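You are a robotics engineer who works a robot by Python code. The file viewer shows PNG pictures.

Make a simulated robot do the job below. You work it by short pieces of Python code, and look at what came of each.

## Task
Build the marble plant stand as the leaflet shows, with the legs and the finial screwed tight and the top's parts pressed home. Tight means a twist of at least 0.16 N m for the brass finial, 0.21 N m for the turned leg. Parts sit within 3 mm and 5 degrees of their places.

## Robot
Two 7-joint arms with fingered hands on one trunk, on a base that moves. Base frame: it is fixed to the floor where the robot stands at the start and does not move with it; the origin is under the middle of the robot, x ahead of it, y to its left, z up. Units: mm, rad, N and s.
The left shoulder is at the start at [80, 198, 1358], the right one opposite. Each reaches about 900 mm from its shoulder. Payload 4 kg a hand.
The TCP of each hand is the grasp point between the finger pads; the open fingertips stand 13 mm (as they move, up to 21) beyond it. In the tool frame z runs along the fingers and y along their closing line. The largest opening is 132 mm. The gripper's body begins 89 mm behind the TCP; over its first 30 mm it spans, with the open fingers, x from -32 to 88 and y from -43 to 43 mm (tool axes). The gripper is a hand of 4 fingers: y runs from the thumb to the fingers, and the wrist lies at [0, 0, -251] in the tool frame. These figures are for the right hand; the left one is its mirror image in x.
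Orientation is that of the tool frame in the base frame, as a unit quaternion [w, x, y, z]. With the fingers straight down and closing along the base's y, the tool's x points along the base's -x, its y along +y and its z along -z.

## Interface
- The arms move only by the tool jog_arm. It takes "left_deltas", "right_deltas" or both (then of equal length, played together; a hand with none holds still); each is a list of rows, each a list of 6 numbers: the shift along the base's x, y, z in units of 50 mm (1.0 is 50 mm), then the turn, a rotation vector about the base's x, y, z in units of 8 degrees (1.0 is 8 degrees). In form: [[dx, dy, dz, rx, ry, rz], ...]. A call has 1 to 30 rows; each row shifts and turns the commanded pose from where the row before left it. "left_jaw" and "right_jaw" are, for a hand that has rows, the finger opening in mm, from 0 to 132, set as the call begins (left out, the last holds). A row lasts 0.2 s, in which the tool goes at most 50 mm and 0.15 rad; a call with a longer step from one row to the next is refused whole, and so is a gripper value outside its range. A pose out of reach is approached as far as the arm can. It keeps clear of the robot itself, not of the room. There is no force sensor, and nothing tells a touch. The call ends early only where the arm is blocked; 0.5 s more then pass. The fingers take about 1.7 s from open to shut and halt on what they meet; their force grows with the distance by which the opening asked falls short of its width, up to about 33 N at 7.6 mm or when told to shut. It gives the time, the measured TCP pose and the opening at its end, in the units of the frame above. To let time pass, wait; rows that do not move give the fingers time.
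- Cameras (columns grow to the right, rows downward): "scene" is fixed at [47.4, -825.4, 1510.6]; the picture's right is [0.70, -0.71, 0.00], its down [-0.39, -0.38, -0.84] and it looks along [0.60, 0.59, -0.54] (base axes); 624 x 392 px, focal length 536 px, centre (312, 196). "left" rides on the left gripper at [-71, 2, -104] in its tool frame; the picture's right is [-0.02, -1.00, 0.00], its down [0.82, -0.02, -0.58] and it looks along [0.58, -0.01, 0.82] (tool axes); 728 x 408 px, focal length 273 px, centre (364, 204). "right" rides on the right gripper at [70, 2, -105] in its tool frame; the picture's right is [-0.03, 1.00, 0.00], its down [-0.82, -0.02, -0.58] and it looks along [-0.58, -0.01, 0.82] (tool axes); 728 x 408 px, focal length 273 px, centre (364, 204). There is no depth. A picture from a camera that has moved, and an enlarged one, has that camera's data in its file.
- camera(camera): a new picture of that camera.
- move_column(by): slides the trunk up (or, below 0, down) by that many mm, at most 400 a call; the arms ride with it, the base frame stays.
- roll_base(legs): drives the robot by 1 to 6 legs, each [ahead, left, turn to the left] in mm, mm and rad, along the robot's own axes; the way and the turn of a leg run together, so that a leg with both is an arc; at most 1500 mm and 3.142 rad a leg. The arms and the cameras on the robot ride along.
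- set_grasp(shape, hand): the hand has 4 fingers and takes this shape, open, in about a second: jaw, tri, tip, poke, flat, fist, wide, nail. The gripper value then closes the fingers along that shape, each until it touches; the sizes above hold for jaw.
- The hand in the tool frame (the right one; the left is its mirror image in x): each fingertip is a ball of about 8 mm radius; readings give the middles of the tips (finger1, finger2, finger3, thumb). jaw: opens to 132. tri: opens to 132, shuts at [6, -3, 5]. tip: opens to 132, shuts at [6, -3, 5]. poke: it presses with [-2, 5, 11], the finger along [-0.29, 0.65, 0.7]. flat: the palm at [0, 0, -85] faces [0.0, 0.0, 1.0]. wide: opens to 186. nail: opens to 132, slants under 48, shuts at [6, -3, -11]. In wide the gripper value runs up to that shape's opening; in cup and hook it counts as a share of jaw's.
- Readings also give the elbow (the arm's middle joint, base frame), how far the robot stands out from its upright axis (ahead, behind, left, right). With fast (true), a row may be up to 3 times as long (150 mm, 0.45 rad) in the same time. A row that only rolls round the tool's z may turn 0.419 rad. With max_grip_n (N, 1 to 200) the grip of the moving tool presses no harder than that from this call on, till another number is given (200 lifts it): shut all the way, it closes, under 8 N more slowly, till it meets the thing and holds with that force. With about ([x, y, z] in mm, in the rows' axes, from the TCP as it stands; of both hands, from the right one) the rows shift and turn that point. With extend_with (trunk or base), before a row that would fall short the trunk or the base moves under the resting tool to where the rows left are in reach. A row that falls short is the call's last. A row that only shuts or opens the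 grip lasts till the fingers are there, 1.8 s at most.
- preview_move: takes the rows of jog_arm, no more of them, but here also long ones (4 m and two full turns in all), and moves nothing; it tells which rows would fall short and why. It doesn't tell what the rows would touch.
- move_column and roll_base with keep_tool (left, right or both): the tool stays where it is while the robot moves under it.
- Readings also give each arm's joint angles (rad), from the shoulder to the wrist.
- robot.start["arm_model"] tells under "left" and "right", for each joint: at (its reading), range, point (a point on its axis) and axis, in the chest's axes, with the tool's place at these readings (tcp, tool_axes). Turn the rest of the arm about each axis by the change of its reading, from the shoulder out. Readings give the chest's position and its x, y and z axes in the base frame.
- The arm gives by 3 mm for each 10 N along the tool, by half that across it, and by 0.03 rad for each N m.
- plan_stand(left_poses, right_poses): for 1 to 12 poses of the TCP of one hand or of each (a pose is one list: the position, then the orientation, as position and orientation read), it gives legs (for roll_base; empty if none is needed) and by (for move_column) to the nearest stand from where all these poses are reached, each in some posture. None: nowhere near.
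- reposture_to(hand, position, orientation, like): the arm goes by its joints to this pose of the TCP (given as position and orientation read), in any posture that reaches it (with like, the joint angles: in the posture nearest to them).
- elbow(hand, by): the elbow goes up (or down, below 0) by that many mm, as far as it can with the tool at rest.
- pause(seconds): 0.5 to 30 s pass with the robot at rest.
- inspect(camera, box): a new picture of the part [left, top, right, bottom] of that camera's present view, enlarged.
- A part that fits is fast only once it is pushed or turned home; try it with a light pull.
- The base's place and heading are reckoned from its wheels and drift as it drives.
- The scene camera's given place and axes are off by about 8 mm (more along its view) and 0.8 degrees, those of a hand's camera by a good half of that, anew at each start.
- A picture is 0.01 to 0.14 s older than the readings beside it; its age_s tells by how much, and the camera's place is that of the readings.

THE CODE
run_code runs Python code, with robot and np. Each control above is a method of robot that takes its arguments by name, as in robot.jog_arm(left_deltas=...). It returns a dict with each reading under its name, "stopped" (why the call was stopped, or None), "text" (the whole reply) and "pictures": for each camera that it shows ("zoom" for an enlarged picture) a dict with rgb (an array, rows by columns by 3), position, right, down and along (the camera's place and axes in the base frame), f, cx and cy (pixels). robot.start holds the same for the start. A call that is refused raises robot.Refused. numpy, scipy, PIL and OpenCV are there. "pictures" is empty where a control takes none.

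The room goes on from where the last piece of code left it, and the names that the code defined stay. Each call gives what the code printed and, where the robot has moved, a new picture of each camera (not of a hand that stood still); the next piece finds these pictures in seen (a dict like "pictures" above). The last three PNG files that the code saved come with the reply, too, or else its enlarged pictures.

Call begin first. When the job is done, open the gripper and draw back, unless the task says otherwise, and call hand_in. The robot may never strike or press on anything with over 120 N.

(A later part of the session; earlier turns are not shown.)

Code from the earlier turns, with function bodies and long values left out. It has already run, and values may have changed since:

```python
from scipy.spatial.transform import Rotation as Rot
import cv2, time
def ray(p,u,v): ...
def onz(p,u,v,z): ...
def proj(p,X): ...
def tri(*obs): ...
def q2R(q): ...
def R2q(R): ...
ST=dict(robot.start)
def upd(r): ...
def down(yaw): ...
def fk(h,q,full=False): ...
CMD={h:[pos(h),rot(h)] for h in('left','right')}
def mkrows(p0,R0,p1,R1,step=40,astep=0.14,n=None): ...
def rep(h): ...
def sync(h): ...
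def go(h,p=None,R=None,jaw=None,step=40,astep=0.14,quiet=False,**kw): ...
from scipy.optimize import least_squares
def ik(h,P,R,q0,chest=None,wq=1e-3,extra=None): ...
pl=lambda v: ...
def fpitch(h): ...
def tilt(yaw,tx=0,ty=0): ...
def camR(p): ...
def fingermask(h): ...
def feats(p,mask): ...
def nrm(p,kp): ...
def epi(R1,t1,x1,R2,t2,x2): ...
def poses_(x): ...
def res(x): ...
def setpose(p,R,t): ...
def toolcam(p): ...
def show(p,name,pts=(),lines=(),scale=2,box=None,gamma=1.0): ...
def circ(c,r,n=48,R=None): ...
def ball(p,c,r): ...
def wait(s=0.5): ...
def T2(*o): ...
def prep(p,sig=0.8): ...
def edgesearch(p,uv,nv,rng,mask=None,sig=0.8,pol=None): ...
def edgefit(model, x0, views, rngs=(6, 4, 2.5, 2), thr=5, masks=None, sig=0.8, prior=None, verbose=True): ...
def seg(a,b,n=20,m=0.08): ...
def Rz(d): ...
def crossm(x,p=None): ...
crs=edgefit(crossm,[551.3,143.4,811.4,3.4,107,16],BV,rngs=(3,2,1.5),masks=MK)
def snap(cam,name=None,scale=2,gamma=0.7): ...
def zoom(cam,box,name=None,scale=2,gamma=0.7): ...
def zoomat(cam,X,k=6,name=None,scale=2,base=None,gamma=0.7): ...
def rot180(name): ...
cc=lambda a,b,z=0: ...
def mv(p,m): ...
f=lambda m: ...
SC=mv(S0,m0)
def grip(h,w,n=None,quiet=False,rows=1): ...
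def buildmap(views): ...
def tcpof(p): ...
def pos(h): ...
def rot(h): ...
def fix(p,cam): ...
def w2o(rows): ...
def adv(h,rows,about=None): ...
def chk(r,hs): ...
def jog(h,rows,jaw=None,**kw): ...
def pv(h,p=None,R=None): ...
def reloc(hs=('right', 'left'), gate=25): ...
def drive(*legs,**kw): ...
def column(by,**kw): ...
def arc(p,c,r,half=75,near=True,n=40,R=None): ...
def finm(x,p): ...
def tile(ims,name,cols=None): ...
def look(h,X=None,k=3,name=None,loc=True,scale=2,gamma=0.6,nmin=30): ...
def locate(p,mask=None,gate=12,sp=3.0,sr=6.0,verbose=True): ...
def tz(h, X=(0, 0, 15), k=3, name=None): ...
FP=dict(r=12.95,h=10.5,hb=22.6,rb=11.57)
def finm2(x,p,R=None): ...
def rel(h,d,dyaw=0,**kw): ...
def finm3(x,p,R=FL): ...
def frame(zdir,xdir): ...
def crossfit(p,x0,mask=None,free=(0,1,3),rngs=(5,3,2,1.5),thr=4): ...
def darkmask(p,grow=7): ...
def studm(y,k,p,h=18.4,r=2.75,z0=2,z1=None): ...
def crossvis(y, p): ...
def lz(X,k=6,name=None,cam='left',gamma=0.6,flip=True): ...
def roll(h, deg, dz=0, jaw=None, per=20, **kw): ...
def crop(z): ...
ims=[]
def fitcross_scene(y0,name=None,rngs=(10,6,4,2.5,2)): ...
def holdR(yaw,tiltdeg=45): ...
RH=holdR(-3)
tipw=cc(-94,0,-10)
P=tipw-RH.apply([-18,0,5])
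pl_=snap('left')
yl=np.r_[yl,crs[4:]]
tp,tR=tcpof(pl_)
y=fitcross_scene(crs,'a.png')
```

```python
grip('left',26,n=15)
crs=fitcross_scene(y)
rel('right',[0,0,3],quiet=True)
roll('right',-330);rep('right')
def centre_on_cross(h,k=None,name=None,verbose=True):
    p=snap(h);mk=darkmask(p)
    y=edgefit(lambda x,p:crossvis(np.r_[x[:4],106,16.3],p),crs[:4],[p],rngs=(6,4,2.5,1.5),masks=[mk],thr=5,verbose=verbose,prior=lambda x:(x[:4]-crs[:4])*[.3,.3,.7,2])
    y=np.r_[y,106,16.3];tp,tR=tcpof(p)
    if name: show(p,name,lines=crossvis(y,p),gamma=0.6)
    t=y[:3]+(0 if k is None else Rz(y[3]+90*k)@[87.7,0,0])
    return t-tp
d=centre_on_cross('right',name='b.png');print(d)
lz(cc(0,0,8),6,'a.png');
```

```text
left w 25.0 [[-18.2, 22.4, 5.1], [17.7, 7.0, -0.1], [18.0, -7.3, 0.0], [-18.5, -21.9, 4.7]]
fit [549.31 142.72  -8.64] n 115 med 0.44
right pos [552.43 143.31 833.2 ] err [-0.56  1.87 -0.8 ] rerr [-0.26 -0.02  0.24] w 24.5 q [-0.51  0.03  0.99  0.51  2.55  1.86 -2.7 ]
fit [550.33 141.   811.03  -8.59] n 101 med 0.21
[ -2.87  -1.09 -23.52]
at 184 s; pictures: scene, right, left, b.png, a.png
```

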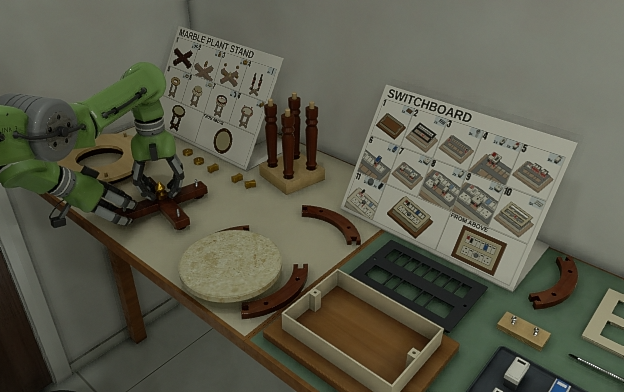

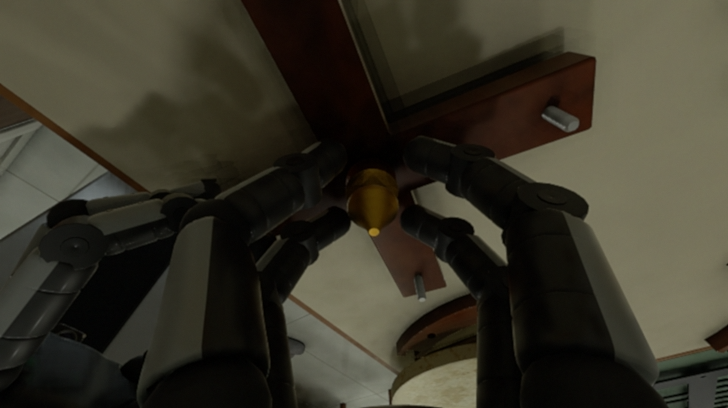

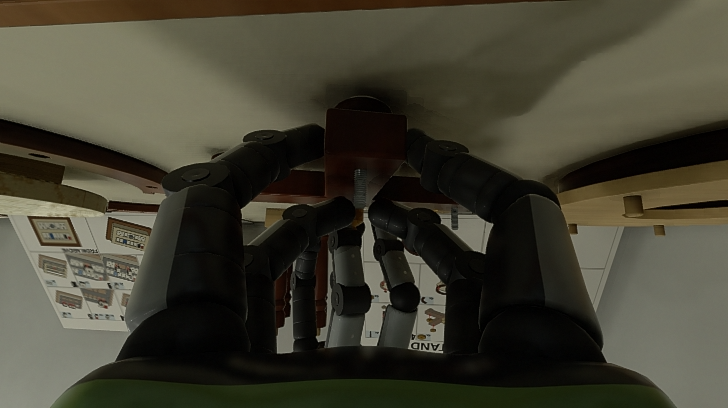

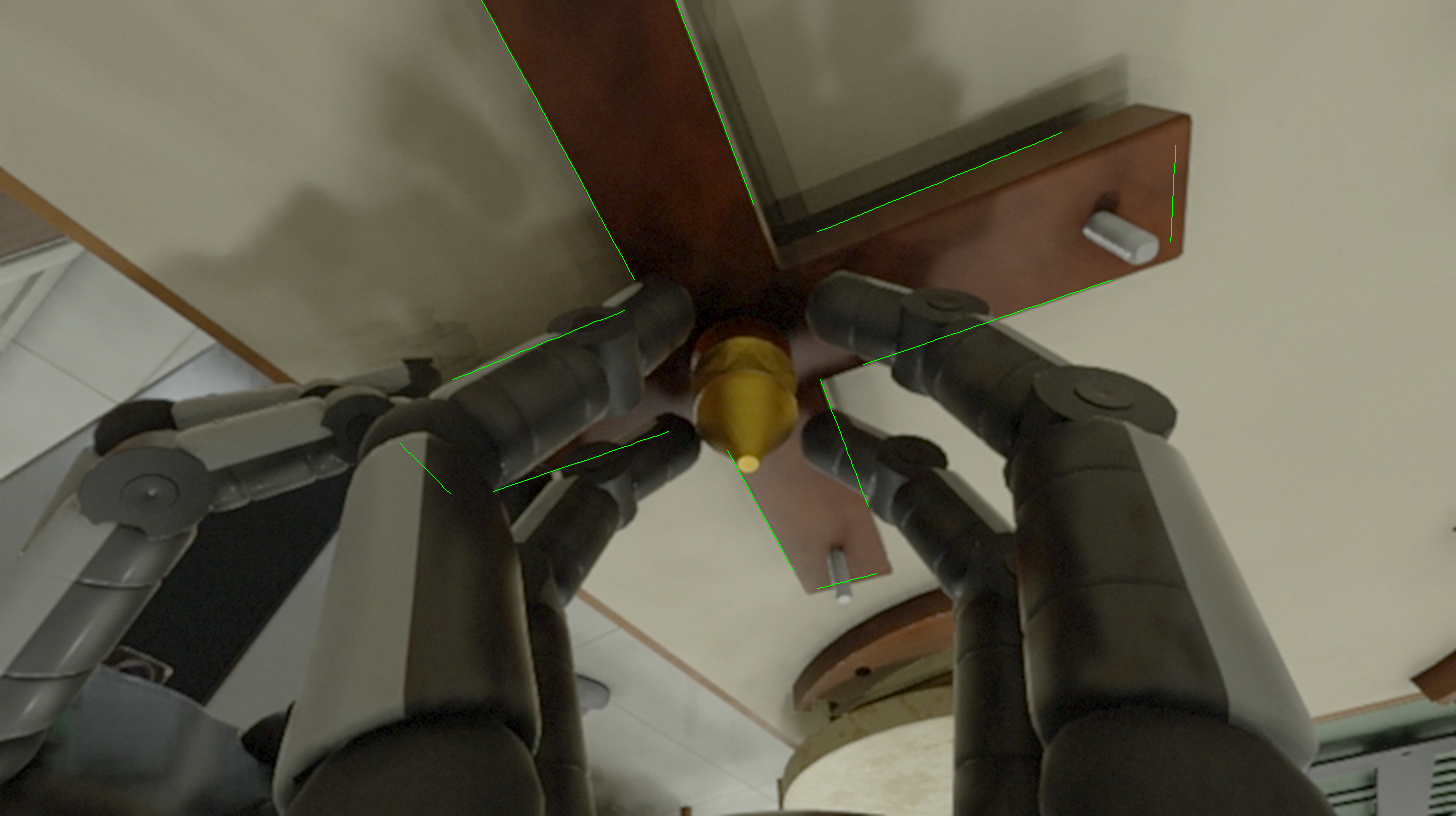

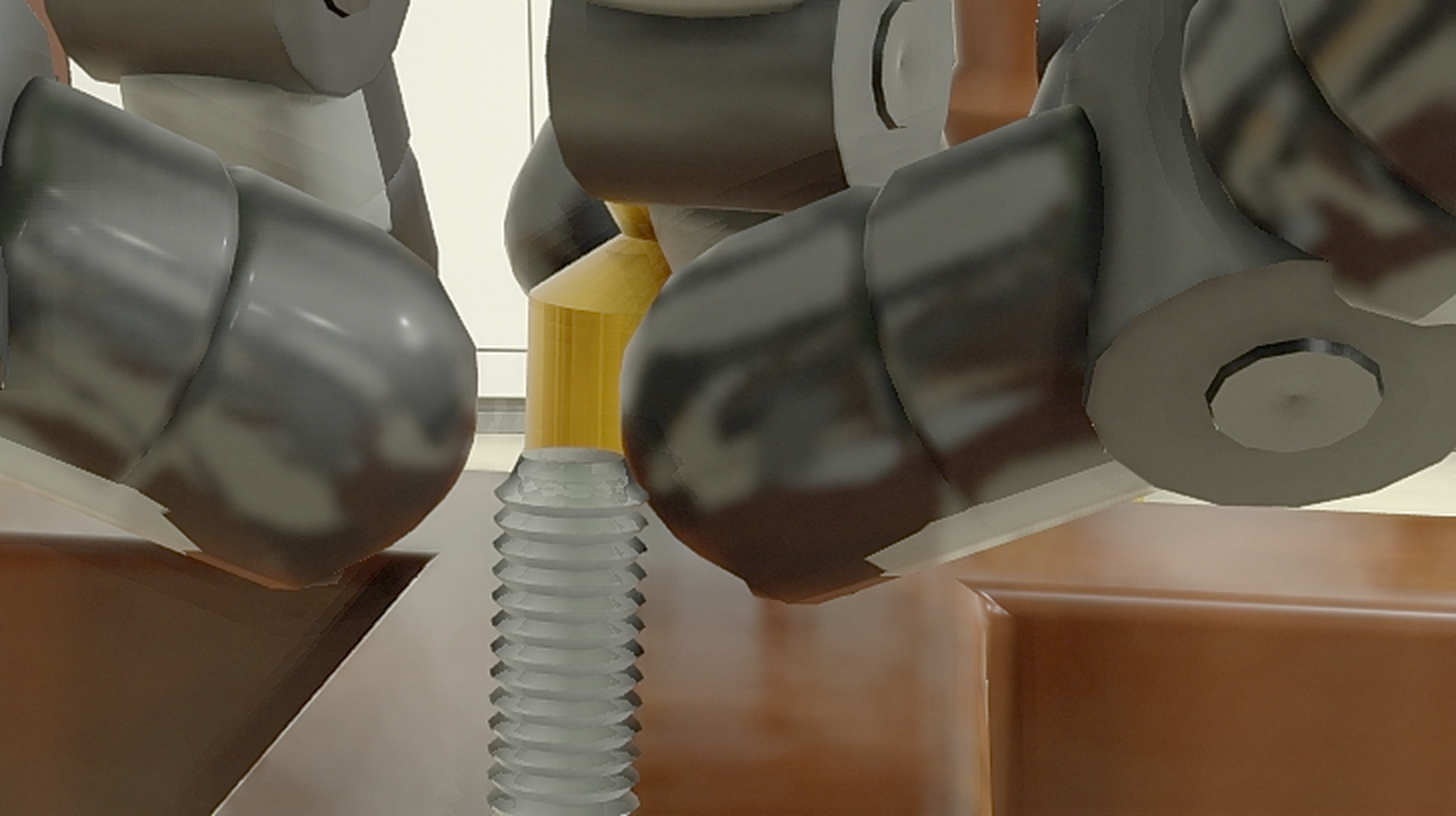

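```python
def finm4(x,p):
    c=np.array(x[:3])
    return [arc(p,c+[0,0,FP['h']],FP['r'],65),arc(p,c+[0,0,FP['hb']],FP['rb'],100),circ(c+[0,0,40.8],2.0,24)]
def seefin(d0,name=None):
    z,t=tz('right',X=(0,0,0),k=4);tp,tR=tcpof(z)
    x=edgefit(finm4,tp+d0,[z],rngs=(24,16,10,6,3),thr=2,sig=1.5)
    if name: show(z,name,lines=finm4(x,z),gamma=0.5)
    return x-tp
d=seefin([-2.5,-1,-20],'a.png');print(d)
zoomat('scene',cc(0,0,15),6,'b.png',base=SC);
```

```text
fit [550.45 140.4  814.67] n 101 med 0.37
[ -2.75  -1.68 -19.87]
at 184 s; pictures: a.png, b.png
```

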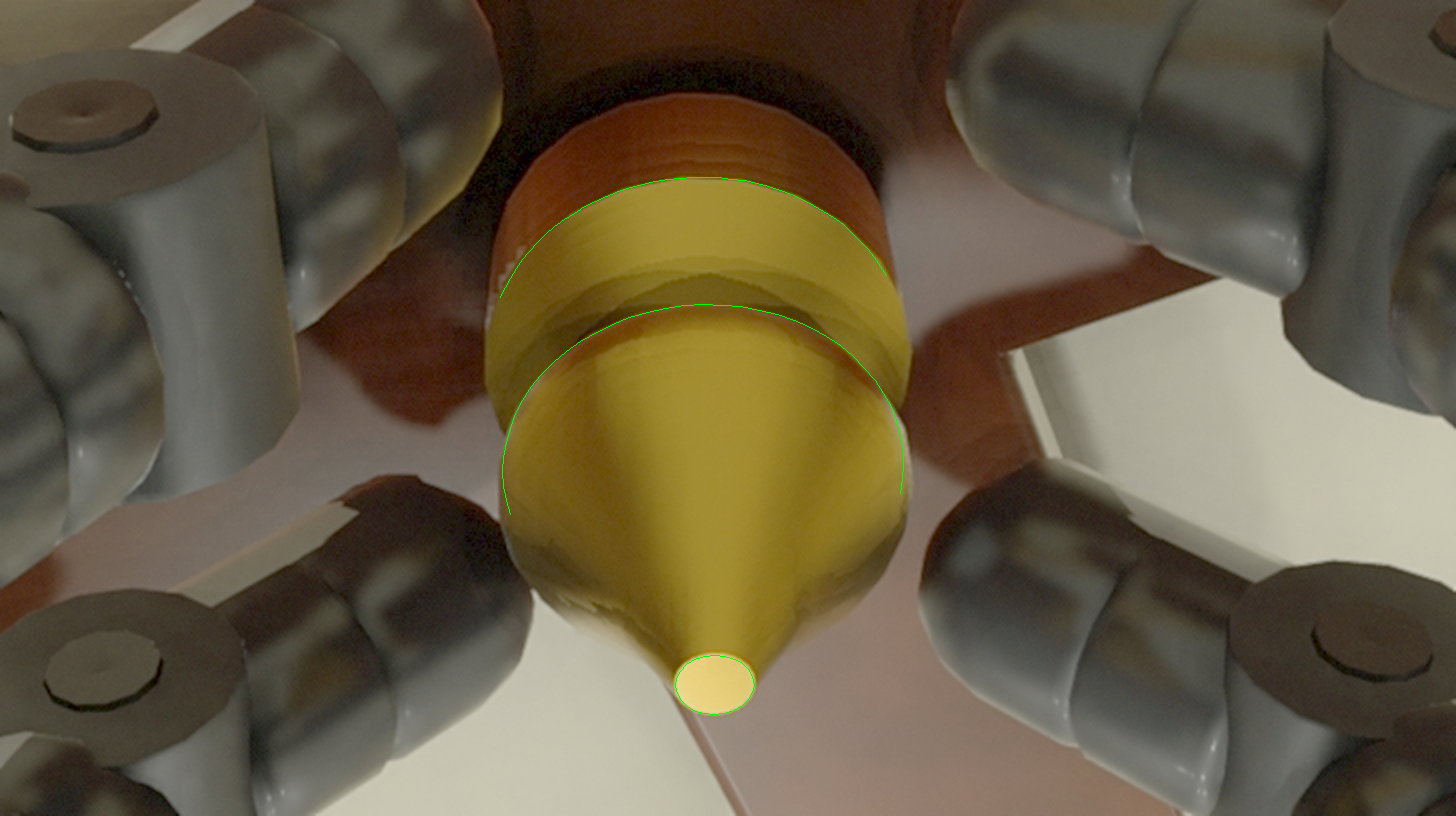

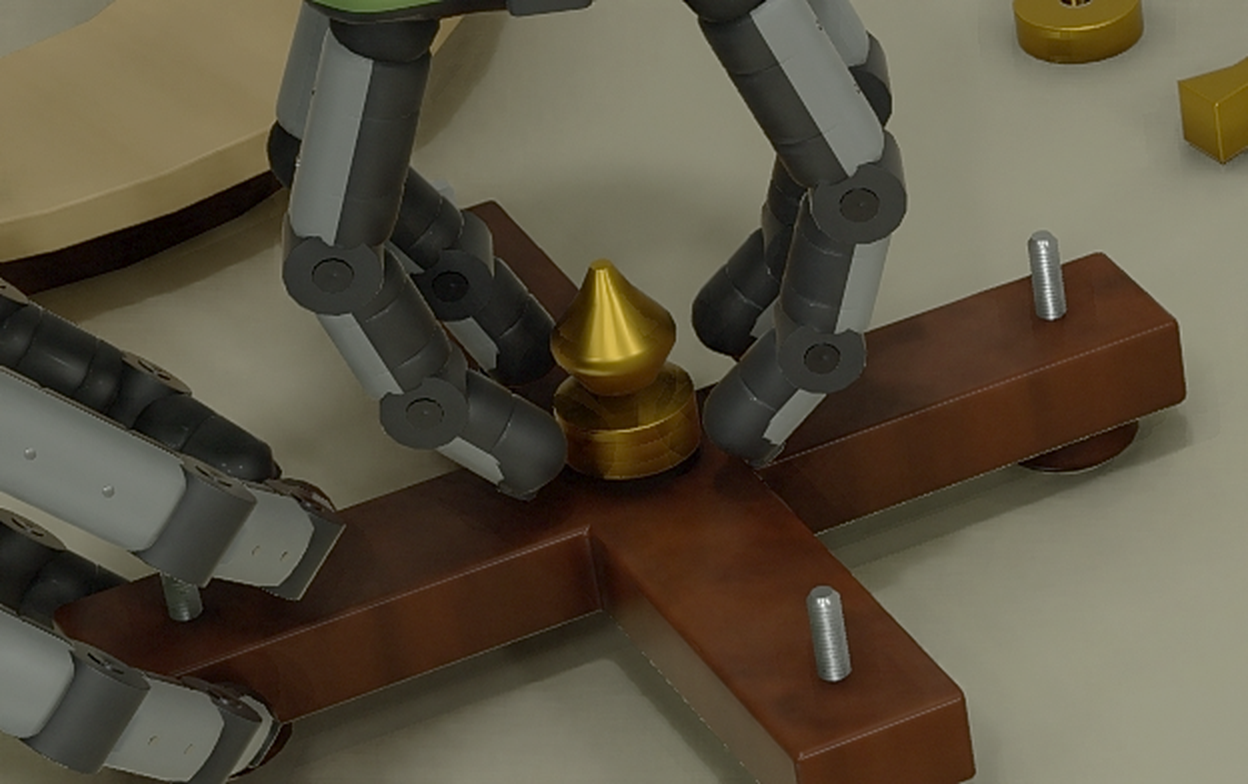

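```python
SB=proj(SC,cc(0,0,15));SBOX=[SB[0]-52,SB[1]-32.67,SB[0]+52,SB[1]+32.67]
def scrop(box=(250,110,390,270),sc=3): 
    z=zoom('scene',SBOX);return show(z,None,box=box,scale=sc,gamma=0.6)
ims=[scrop()]
rel('right',[-2.75,-1.7,-7],step=3)
grip('right',0,n=12)
roll('right',330,dz=-1.0,per=15);rep('right');print(ST['right_fingertips'])
grip('right',24)
rel('right',[0,0,3],quiet=True)
roll('right',-330)
ims.append(scrop());tile(ims,'b.png')
d=seefin([0,0,-16],'a.png');print(d)
y=fitcross_scene(crs)
```

```text
right pos [550.73 140.91 827.6 ] err [0.49 1.18 0.6 ] rerr [-0.26 -0.02 -0.12] w 24.5 q [-0.5   0.02  0.98  0.52  2.56  1.84 -2.7 ]
right w 0.3 [[18.4, 7.2, 5.6], [-18.0, 5.7, 4.4], [-18.3, -6.7, 5.0], [19.0, -5.9, 5.2]]
right pos [550.23 140.71 827.1 ] err [-0.01  0.98  1.1 ] rerr [-0.16  0.16 -0.1 ] w 0.3 q [-0.5   0.22  0.38  1.11  2.42  2.1   2.93]
[[19.0, 3.1, 4.7], [-18.5, 5.3, 4.1], [-18.4, -2.6, 5.0], [19.0, -3.4, 5.6]]
right w 25.3 [[18.0, 19.3, 4.4], [-18.1, 20.1, 4.7], [-18.4, -20.2, 4.9], [19.3, -19.6, 4.9]]
fit [549.59 138.1  811.43] n 102 med 0.44
[ -1.47  -0.94 -16.46]
fit [548.47 141.25  -9.29] n 101 med 0.28
at 198 s; pictures: scene, right, b.png, a.png
```

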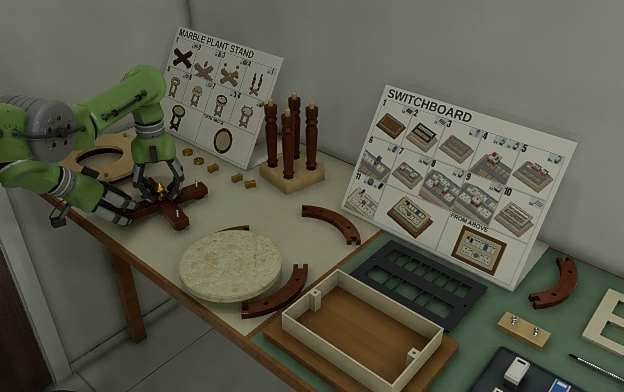

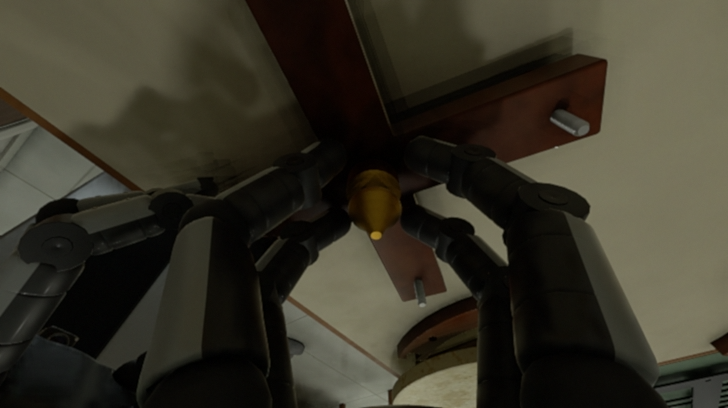

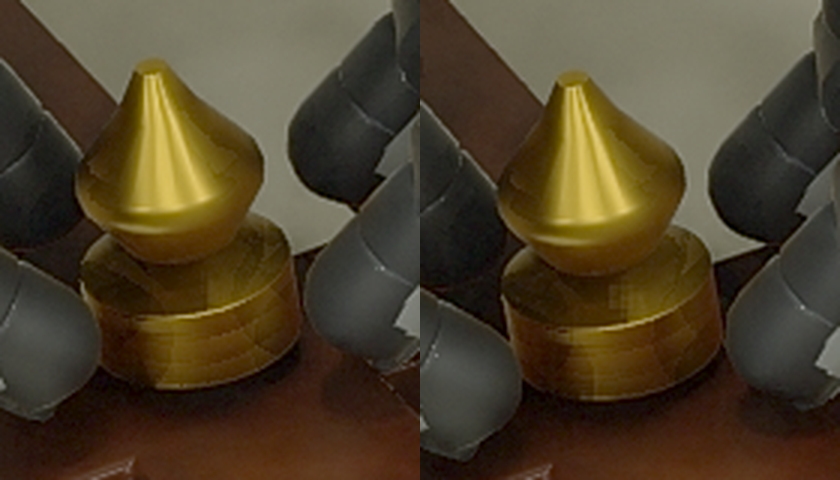

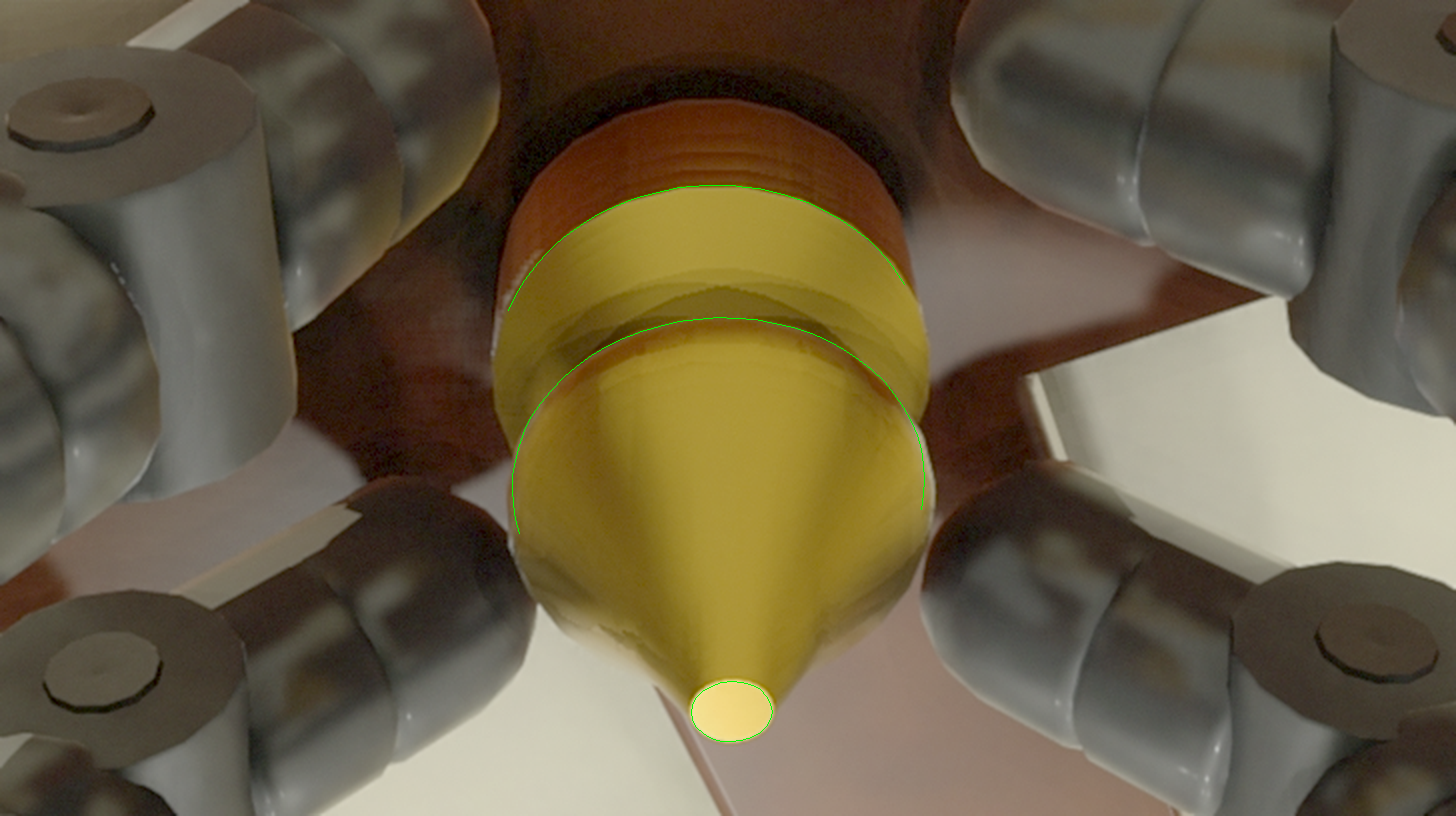

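```python
def relrot(p0,p1,maxd=6):
    # rotation of the camera between two pictures (small), from tracked background points; returns world rotvec (mrad) and shift
    g0=cv2.cvtColor(p0['rgb'],cv2.COLOR_RGB2GRAY);g1=cv2.cvtColor(p1['rgb'],cv2.COLOR_RGB2GRAY)
    g1=np.clip(g1*(g0.mean()/g1.mean()),0,255).astype(np.uint8)
    m=np.full(g0.shape,255,np.uint8);m[115:,110:640]=0;m[330:]=0
    pts=cv2.goodFeaturesToTrack(cv2.GaussianBlur(g0,(0,0),1),150,0.02,6,mask=m)
    if pts is None: return None
    q,st,err=cv2.calcOpticalFlowPyrLK(g0,g1,pts,None,winSize=(15,15),maxLevel=1)
    a=pts[st[:,0]==1,0]+.5;b=q[st[:,0]==1,0]+.5;k=np.linalg.norm(a-b,axis=1)<maxd;a,b=a[k],b[k]
    X=[]
    for u,v in a:
        o,d=ray(p0,u,v);s=(800-o[2])/d[2] if d[2]<-0.15 else 700;X.append(o+d*min(s,700))
    X=np.array(X);c=tcpof(p0)[0];R=camR(p0)
    def f(v):
        dR=Rot.from_rotvec(v[3:]*1e-3);w=dict(p0);setpose(w,dR.as_matrix()@R,c+v[:3]+dR.apply(p0['position']-c))
        return np.r_[(proj(w,X)-b).ravel()/0.15,v[:3]/0.7,v[3:]/[4,4,20]]
    s=least_squares(f,np.zeros(6),loss='soft_l1');s=least_squares(f,s.x,loss='cauchy')
    return s.x,len(a)
def finstroke(n=12,deg=330,dz=-0.9,hold=13.3):
    global d
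    rel('right',[d[0],d[1],d[2]+hold],step=3,quiet=True)
    grip('right',0,n=n,quiet=True)
    roll('right',deg,dz=dz,per=15);p0=snap('right');j0=ST['right_joint angles'][6];print(' tips',ST['right_fingertips'],'L',ST['left_fingertips'])
    grip('right',24,quiet=True);p1=snap('right');print(' springback',relrot(p0,p1),ST['right_joint angles'][6]-j0)
    rel('right',[0,0,3],quiet=True)
    roll('right',-deg)
    d=seefin([0,0,-16],'a.png');print(' d',d)
    y=fitcross_scene(crs)
    z=zoom('scene',SBOX)
    xx=edgefit(lambda x,p:finm4([y[0],y[1],x[0]],p),[813],[z],rngs=(6,4,2),thr=2,verbose=False);print(' finial base z (scene)',xx)
    return show(z,None,box=(250,110,390,270),scale=3,gamma=0.6)
ims=[finstroke(),finstroke()];tile(ims,'b.png')
```

```text
tips [[17.7, 5.0, 4.1], [-18.3, 5.0, 4.8], [-19.1, -5.1, 4.3], [18.5, -3.9, 5.3]] L [[-17.6, 23.5, 5.6], [18.1, 12.4, 1.6], [17.9, -12.2, 1.4], [-17.9, -23.2, 5.8]]
 springback (array([-0.89,  1.01,  0.27,  1.21,  0.99,  3.35]), 44) -0.007000000000000117
fit [548.61 136.31 811.11] n 99 med 0.47
 d [ -0.11  -1.93 -17.23]
fit [547.47 139.57 -10.28] n 101 med 0.28
 finial base z (scene) [813.72]
 tips [[17.5, 2.8, 4.4], [-18.1, 3.9, 4.8], [-17.6, -2.9, 4.0], [19.6, -3.9, 5.1]] L [[-18.8, 25.3, 5.7], [17.9, 19.5, 5.1], [17.6, -20.8, 4.8], [-17.5, -23.2, 6.0]]
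 springback (array([ 0.08, -0.24, -0.48, -0.08,  1.23, -1.06]), 83) 0.0
fit [546.2  136.86 809.43] n 99 med 0.28
 d [ -0.98  -0.88 -17.44]
fit [546.58 138.76 -11.33] n 98 med 0.25
 finial base z (scene) [812.67]
at 223 s; pictures: scene, a.png, b.png
```

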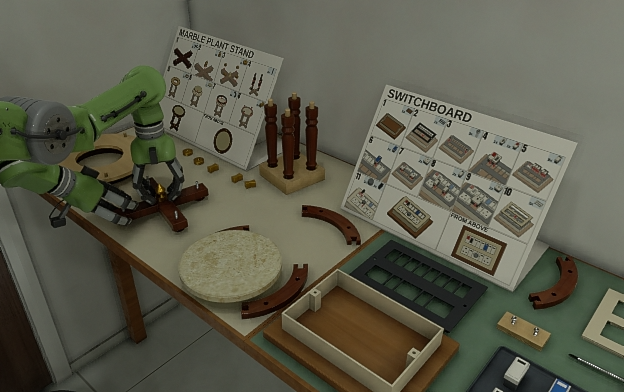

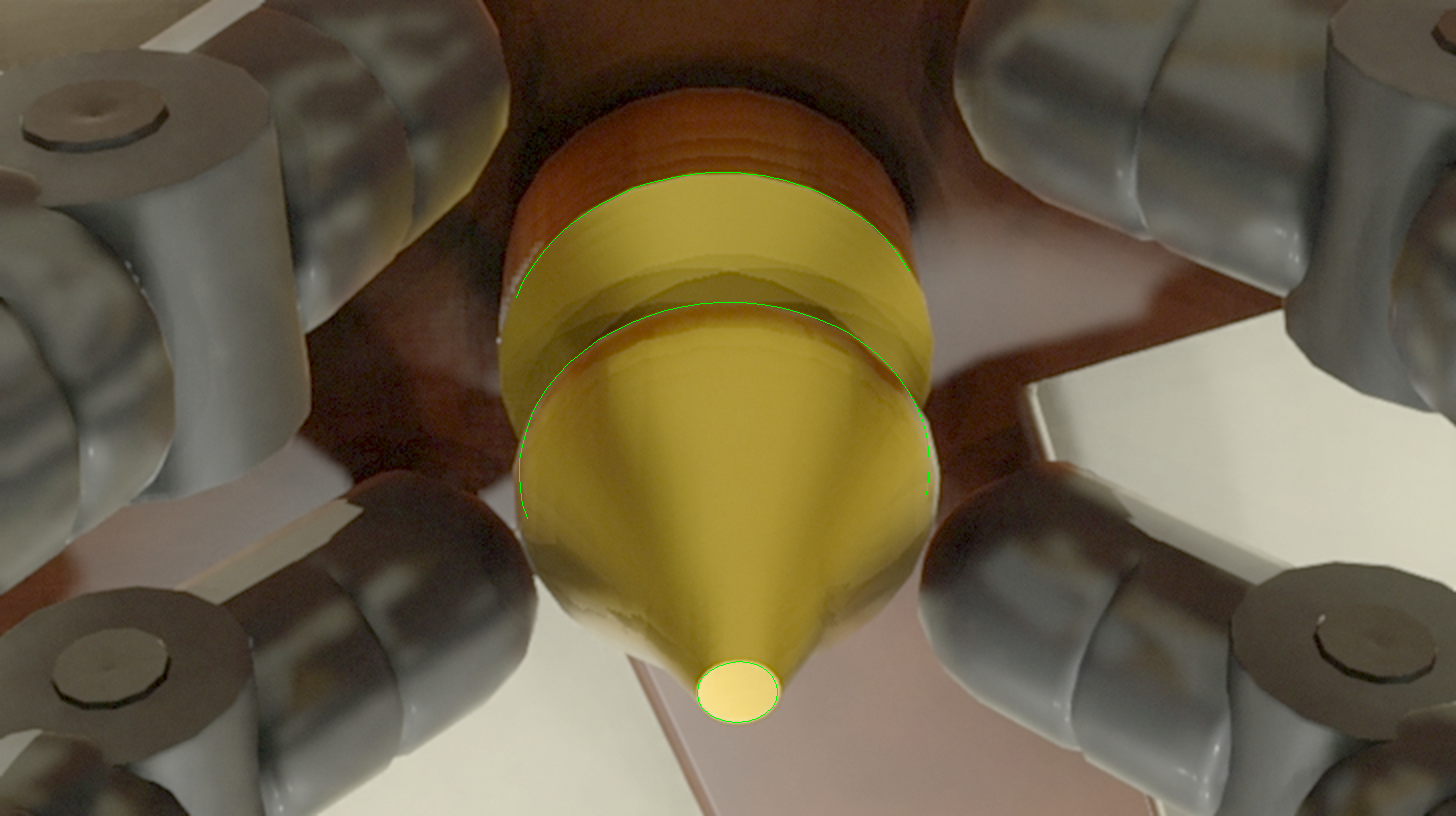

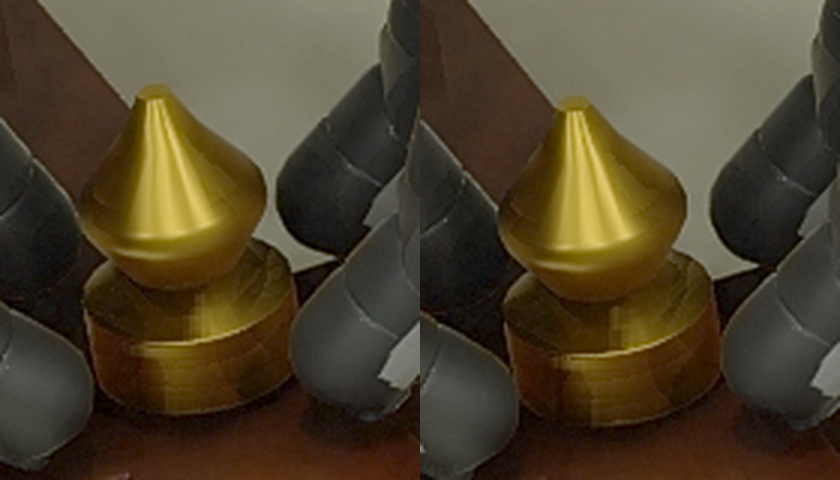

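```python
crs=fitcross_scene(crs)
grip('left',27,n=200)
crs=fitcross_scene(crs)
def seefin(zf,name=None):
    z,t=tz('right',X=(0,0,0),k=4);tp,tR=tcpof(z)
    ztcp=0.5*(tp[2]+pos('right')[2])
    x=edgefit(lambda x,p:finm4([x[0],x[1],tp[2]+zf-ztcp],p),tp[:2],[z],rngs=(24,16,10,6,3),thr=2,sig=1.5)
    x=np.r_[x,tp[2]+zf-ztcp]
    if name: show(z,name,lines=finm4(x,z),gamma=0.5)
    return x-tp
d=seefin(812.5,'a.png');print(d)
def finstroke(zf,n=12,deg=330,dz=-0.9,hold=14):
    global d,crs
    rel('right',[d[0],d[1],d[2]+hold],step=3,quiet=True)
    grip('right',0,n=n,quiet=True)
    roll('right',deg,dz=dz,per=15);p0=snap('right');j0=ST['right_joint angles'][6];print(' tips',ST['right_fingertips'],'L',ST['left_fingertips'],'z',pos('right')[2])
    y=fitcross_scene(crs)
    grip('right',24,quiet=True);p1=snap('right');print(' springback',relrot(p0,p1),ST['right_joint angles'][6]-j0)
    rel('right',[0,0,3],quiet=True)
    roll('right',-deg)
    d=seefin(zf,'a.png');print(' d',d)
    crs=y=fitcross_scene(crs)
    z=zoom('scene',SBOX)
    xx=edgefit(lambda x,p:finm4([y[0],y[1],x[0]],p),[812],[z],rngs=(6,4,2),thr=2,verbose=False);print(' finial base z (scene)',xx)
    return show(z,None,box=(250,110,390,270),scale=3,gamma=0.6)
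ims=[finstroke(811.8)];tile(ims,'b.png')
```

```text
fit [546.6  138.76 -11.34] n 96 med 0.26
left w 27.1 [[-18.2, 26.0, 6.5], [18.1, 18.6, 4.8], [18.4, -17.7, 4.5], [-18.4, -23.8, 5.8]]
fit [546.51 138.52 -11.38] n 99 med 0.31
fit [547.84 136.81] n 82 med 0.34
[ -0.54   0.34 -14.54]
 tips [[17.7, 3.9, 5.5], [-18.3, 5.4, 5.3], [-17.6, -2.2, 4.1], [18.4, -3.5, 5.7]] L [[-19.1, 24.9, 6.6], [18.1, 18.6, 4.8], [18.4, -17.7, 4.5], [-19.1, -23.7, 4.8]] z 827.1
fit [547.09 138.45 -11.12] n 119 med 0.26
 springback (array([ 0.45, -0.45,  1.29,  0.15, -0.57,  0.85]), 73) -0.007000000000000117
fit [549.33 136.86] n 103 med 0.39
 d [  1.35  -0.69 -19.84]
fit [547.5  137.92 -11.52] n 105 med 0.21
 finial base z (scene) [812.09]
at 238 s; pictures: scene, right, a.png, b.png
```

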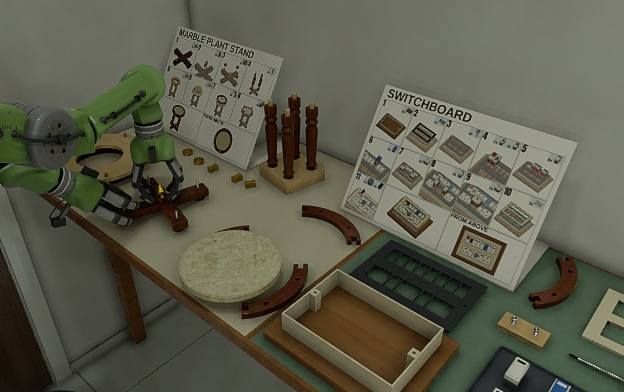

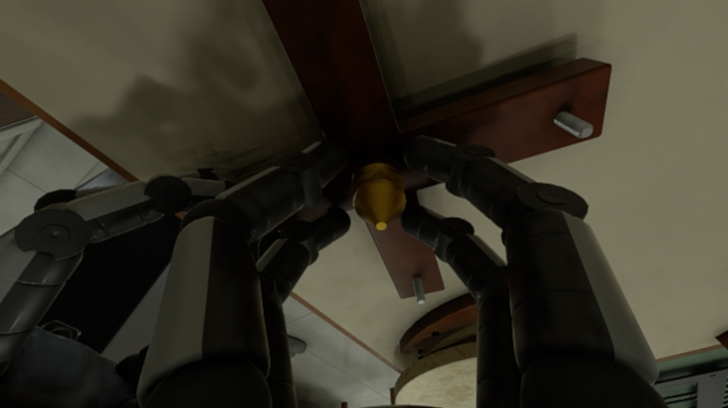

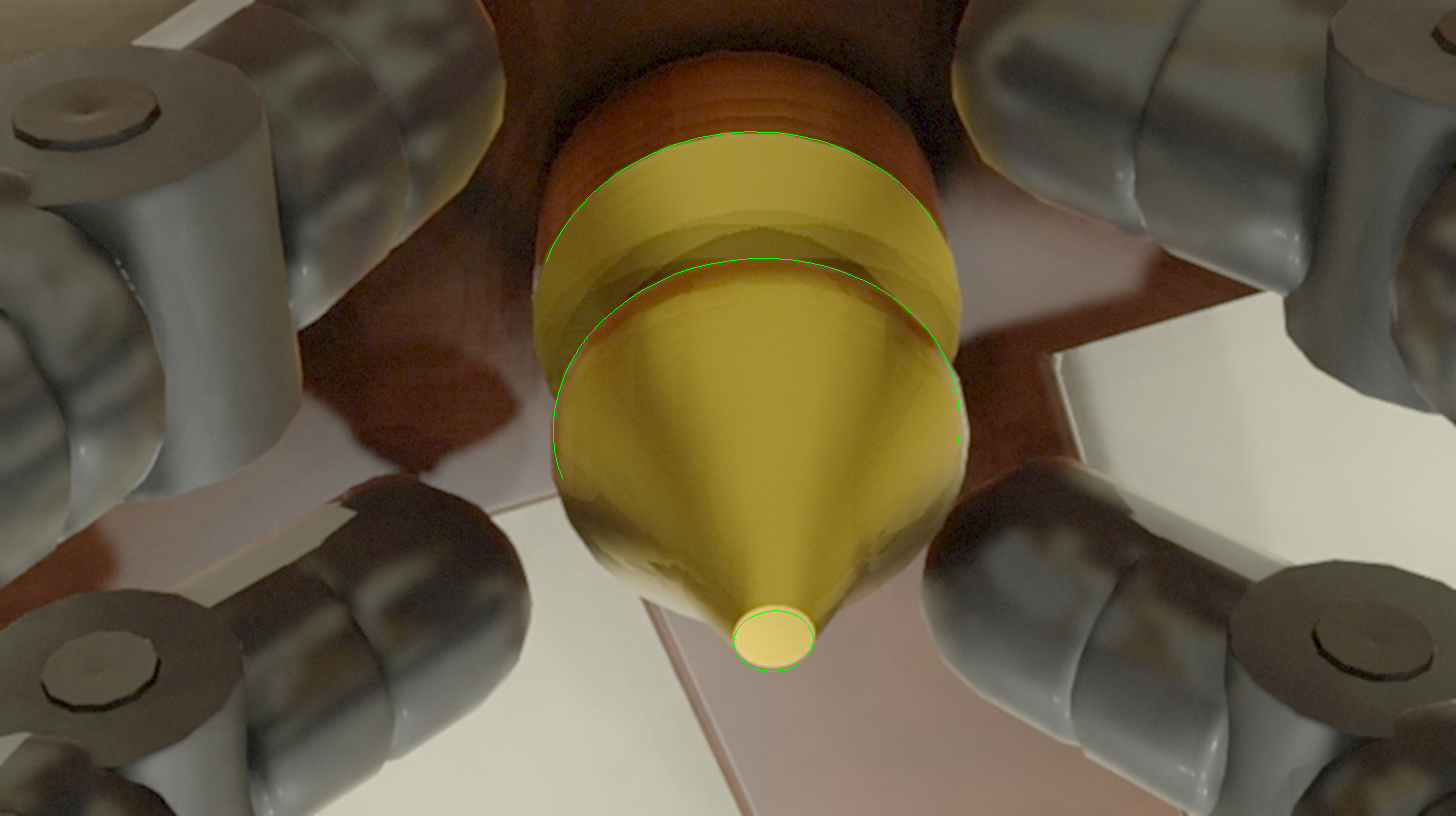

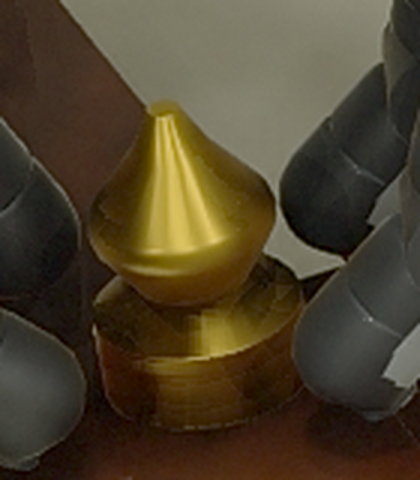

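```python
grip('left',60)
roll('right',150)
lz(cc(0,0,8),6,'a.png');
```

```text
left w 60.1 [[-18.3, 39.4, 5.3], [18.5, 37.3, 5.5], [17.5, -36.5, 6.5], [-18.5, -39.7, 5.5]]
at 241 s; pictures: scene, right, left, a.png
```

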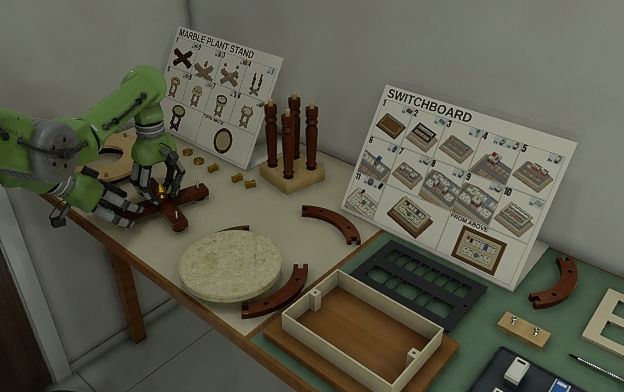

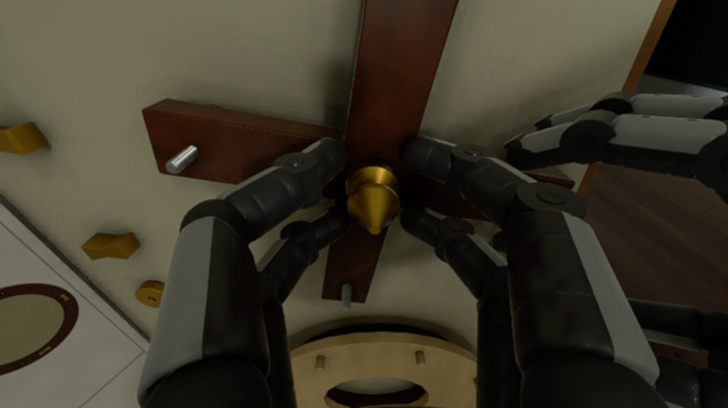

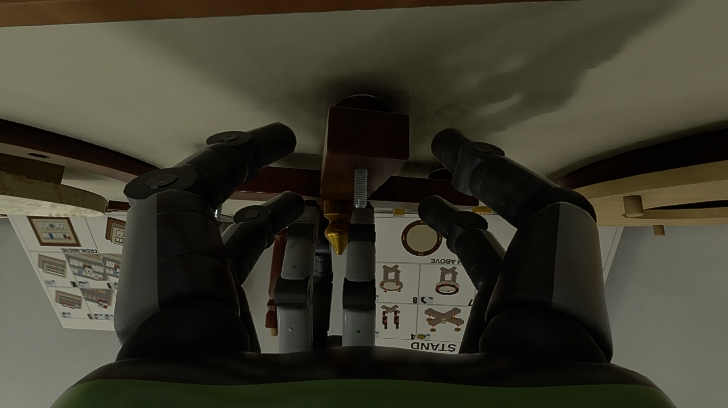

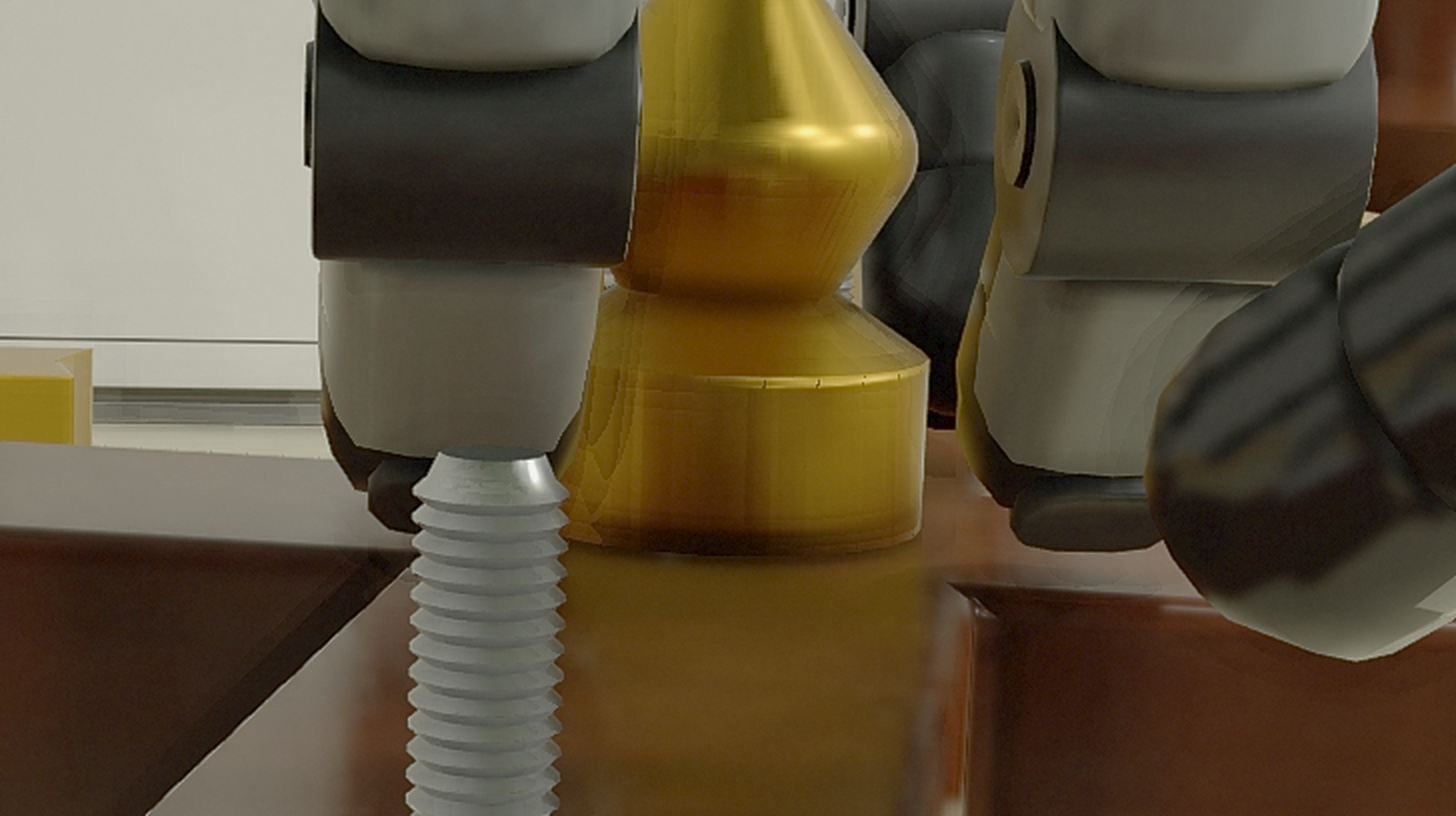

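```python
def left_cross_fit(name=None,y0=None):
    y0=crs if y0 is None else y0
    p=snap('left')
    yl=edgefit(lambda x,p:crossvis(np.r_[x[:4],106,16.3],p),y0[:4],[p],rngs=(6,4,2,1.5),masks=[darkmask(p)],thr=6,prior=lambda x:(x[:4]-y0[:4])*[2,.3,.5,3])
    yl=np.r_[yl,106,16.3]
    if name: show(p,name,lines=crossvis(yl,p),gamma=0.6)
    tp,tR=tcpof(p);return Rz(yl[3]).T@(tp+tR.apply([-18,0,5])-yl[:3])
RH=holdR(-10.5);pin=CMD['left'][0]+CMD['left'][1].apply([-18,0,5])
go('left',pin-RH.apply([-18,0,5]),RH,astep=0.04)
e=left_cross_fit();print(e)
rel('left',Rz(crs[3])@(np.array([-94,0,-10])-e))
print(left_cross_fit())
grip('left',27,n=200)
roll('right',-150)
d=seefin(811.8,'a.png');print(d,pos('right'))
lz(cc(0,0,8),4,'b.png');
```

```text
left pos [466.64 153.74 818.1 ] err [-1.48  0.31  0.34] rerr [ 0.01 -0.1   0.55] w 60.5 q [-0.7  -0.35 -0.14  1.99  2.39  0.99  2.04]
fit [547.63 137.53 812.46 -11.88] n 120 med 0.26
[-91.7    0.22 -11.39]
left pos [464.94 155.34 818.4 ] err [-0.89  1.66 -0.75] rerr [-0.1  -0.09  0.51] w 60.5 q [-0.7  -0.36 -0.14  2.    2.38  0.99  2.04]
fit [547.55 137.79 811.97 -12.84] n 119 med 0.28
[-93.12  -1.18 -10.83]
left w 27.4 [[-18.1, 21.2, 4.1], [17.9, 5.7, -0.7], [18.0, -5.3, -1.2], [-18.7, -21.3, 3.4]]
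fit [549.28 135.75] n 99 med 0.44
[  1.14  -1.45 -19.48] [547.93 137.81 830.7 ]
at 246 s; pictures: scene, right, left, a.png, b.png
```

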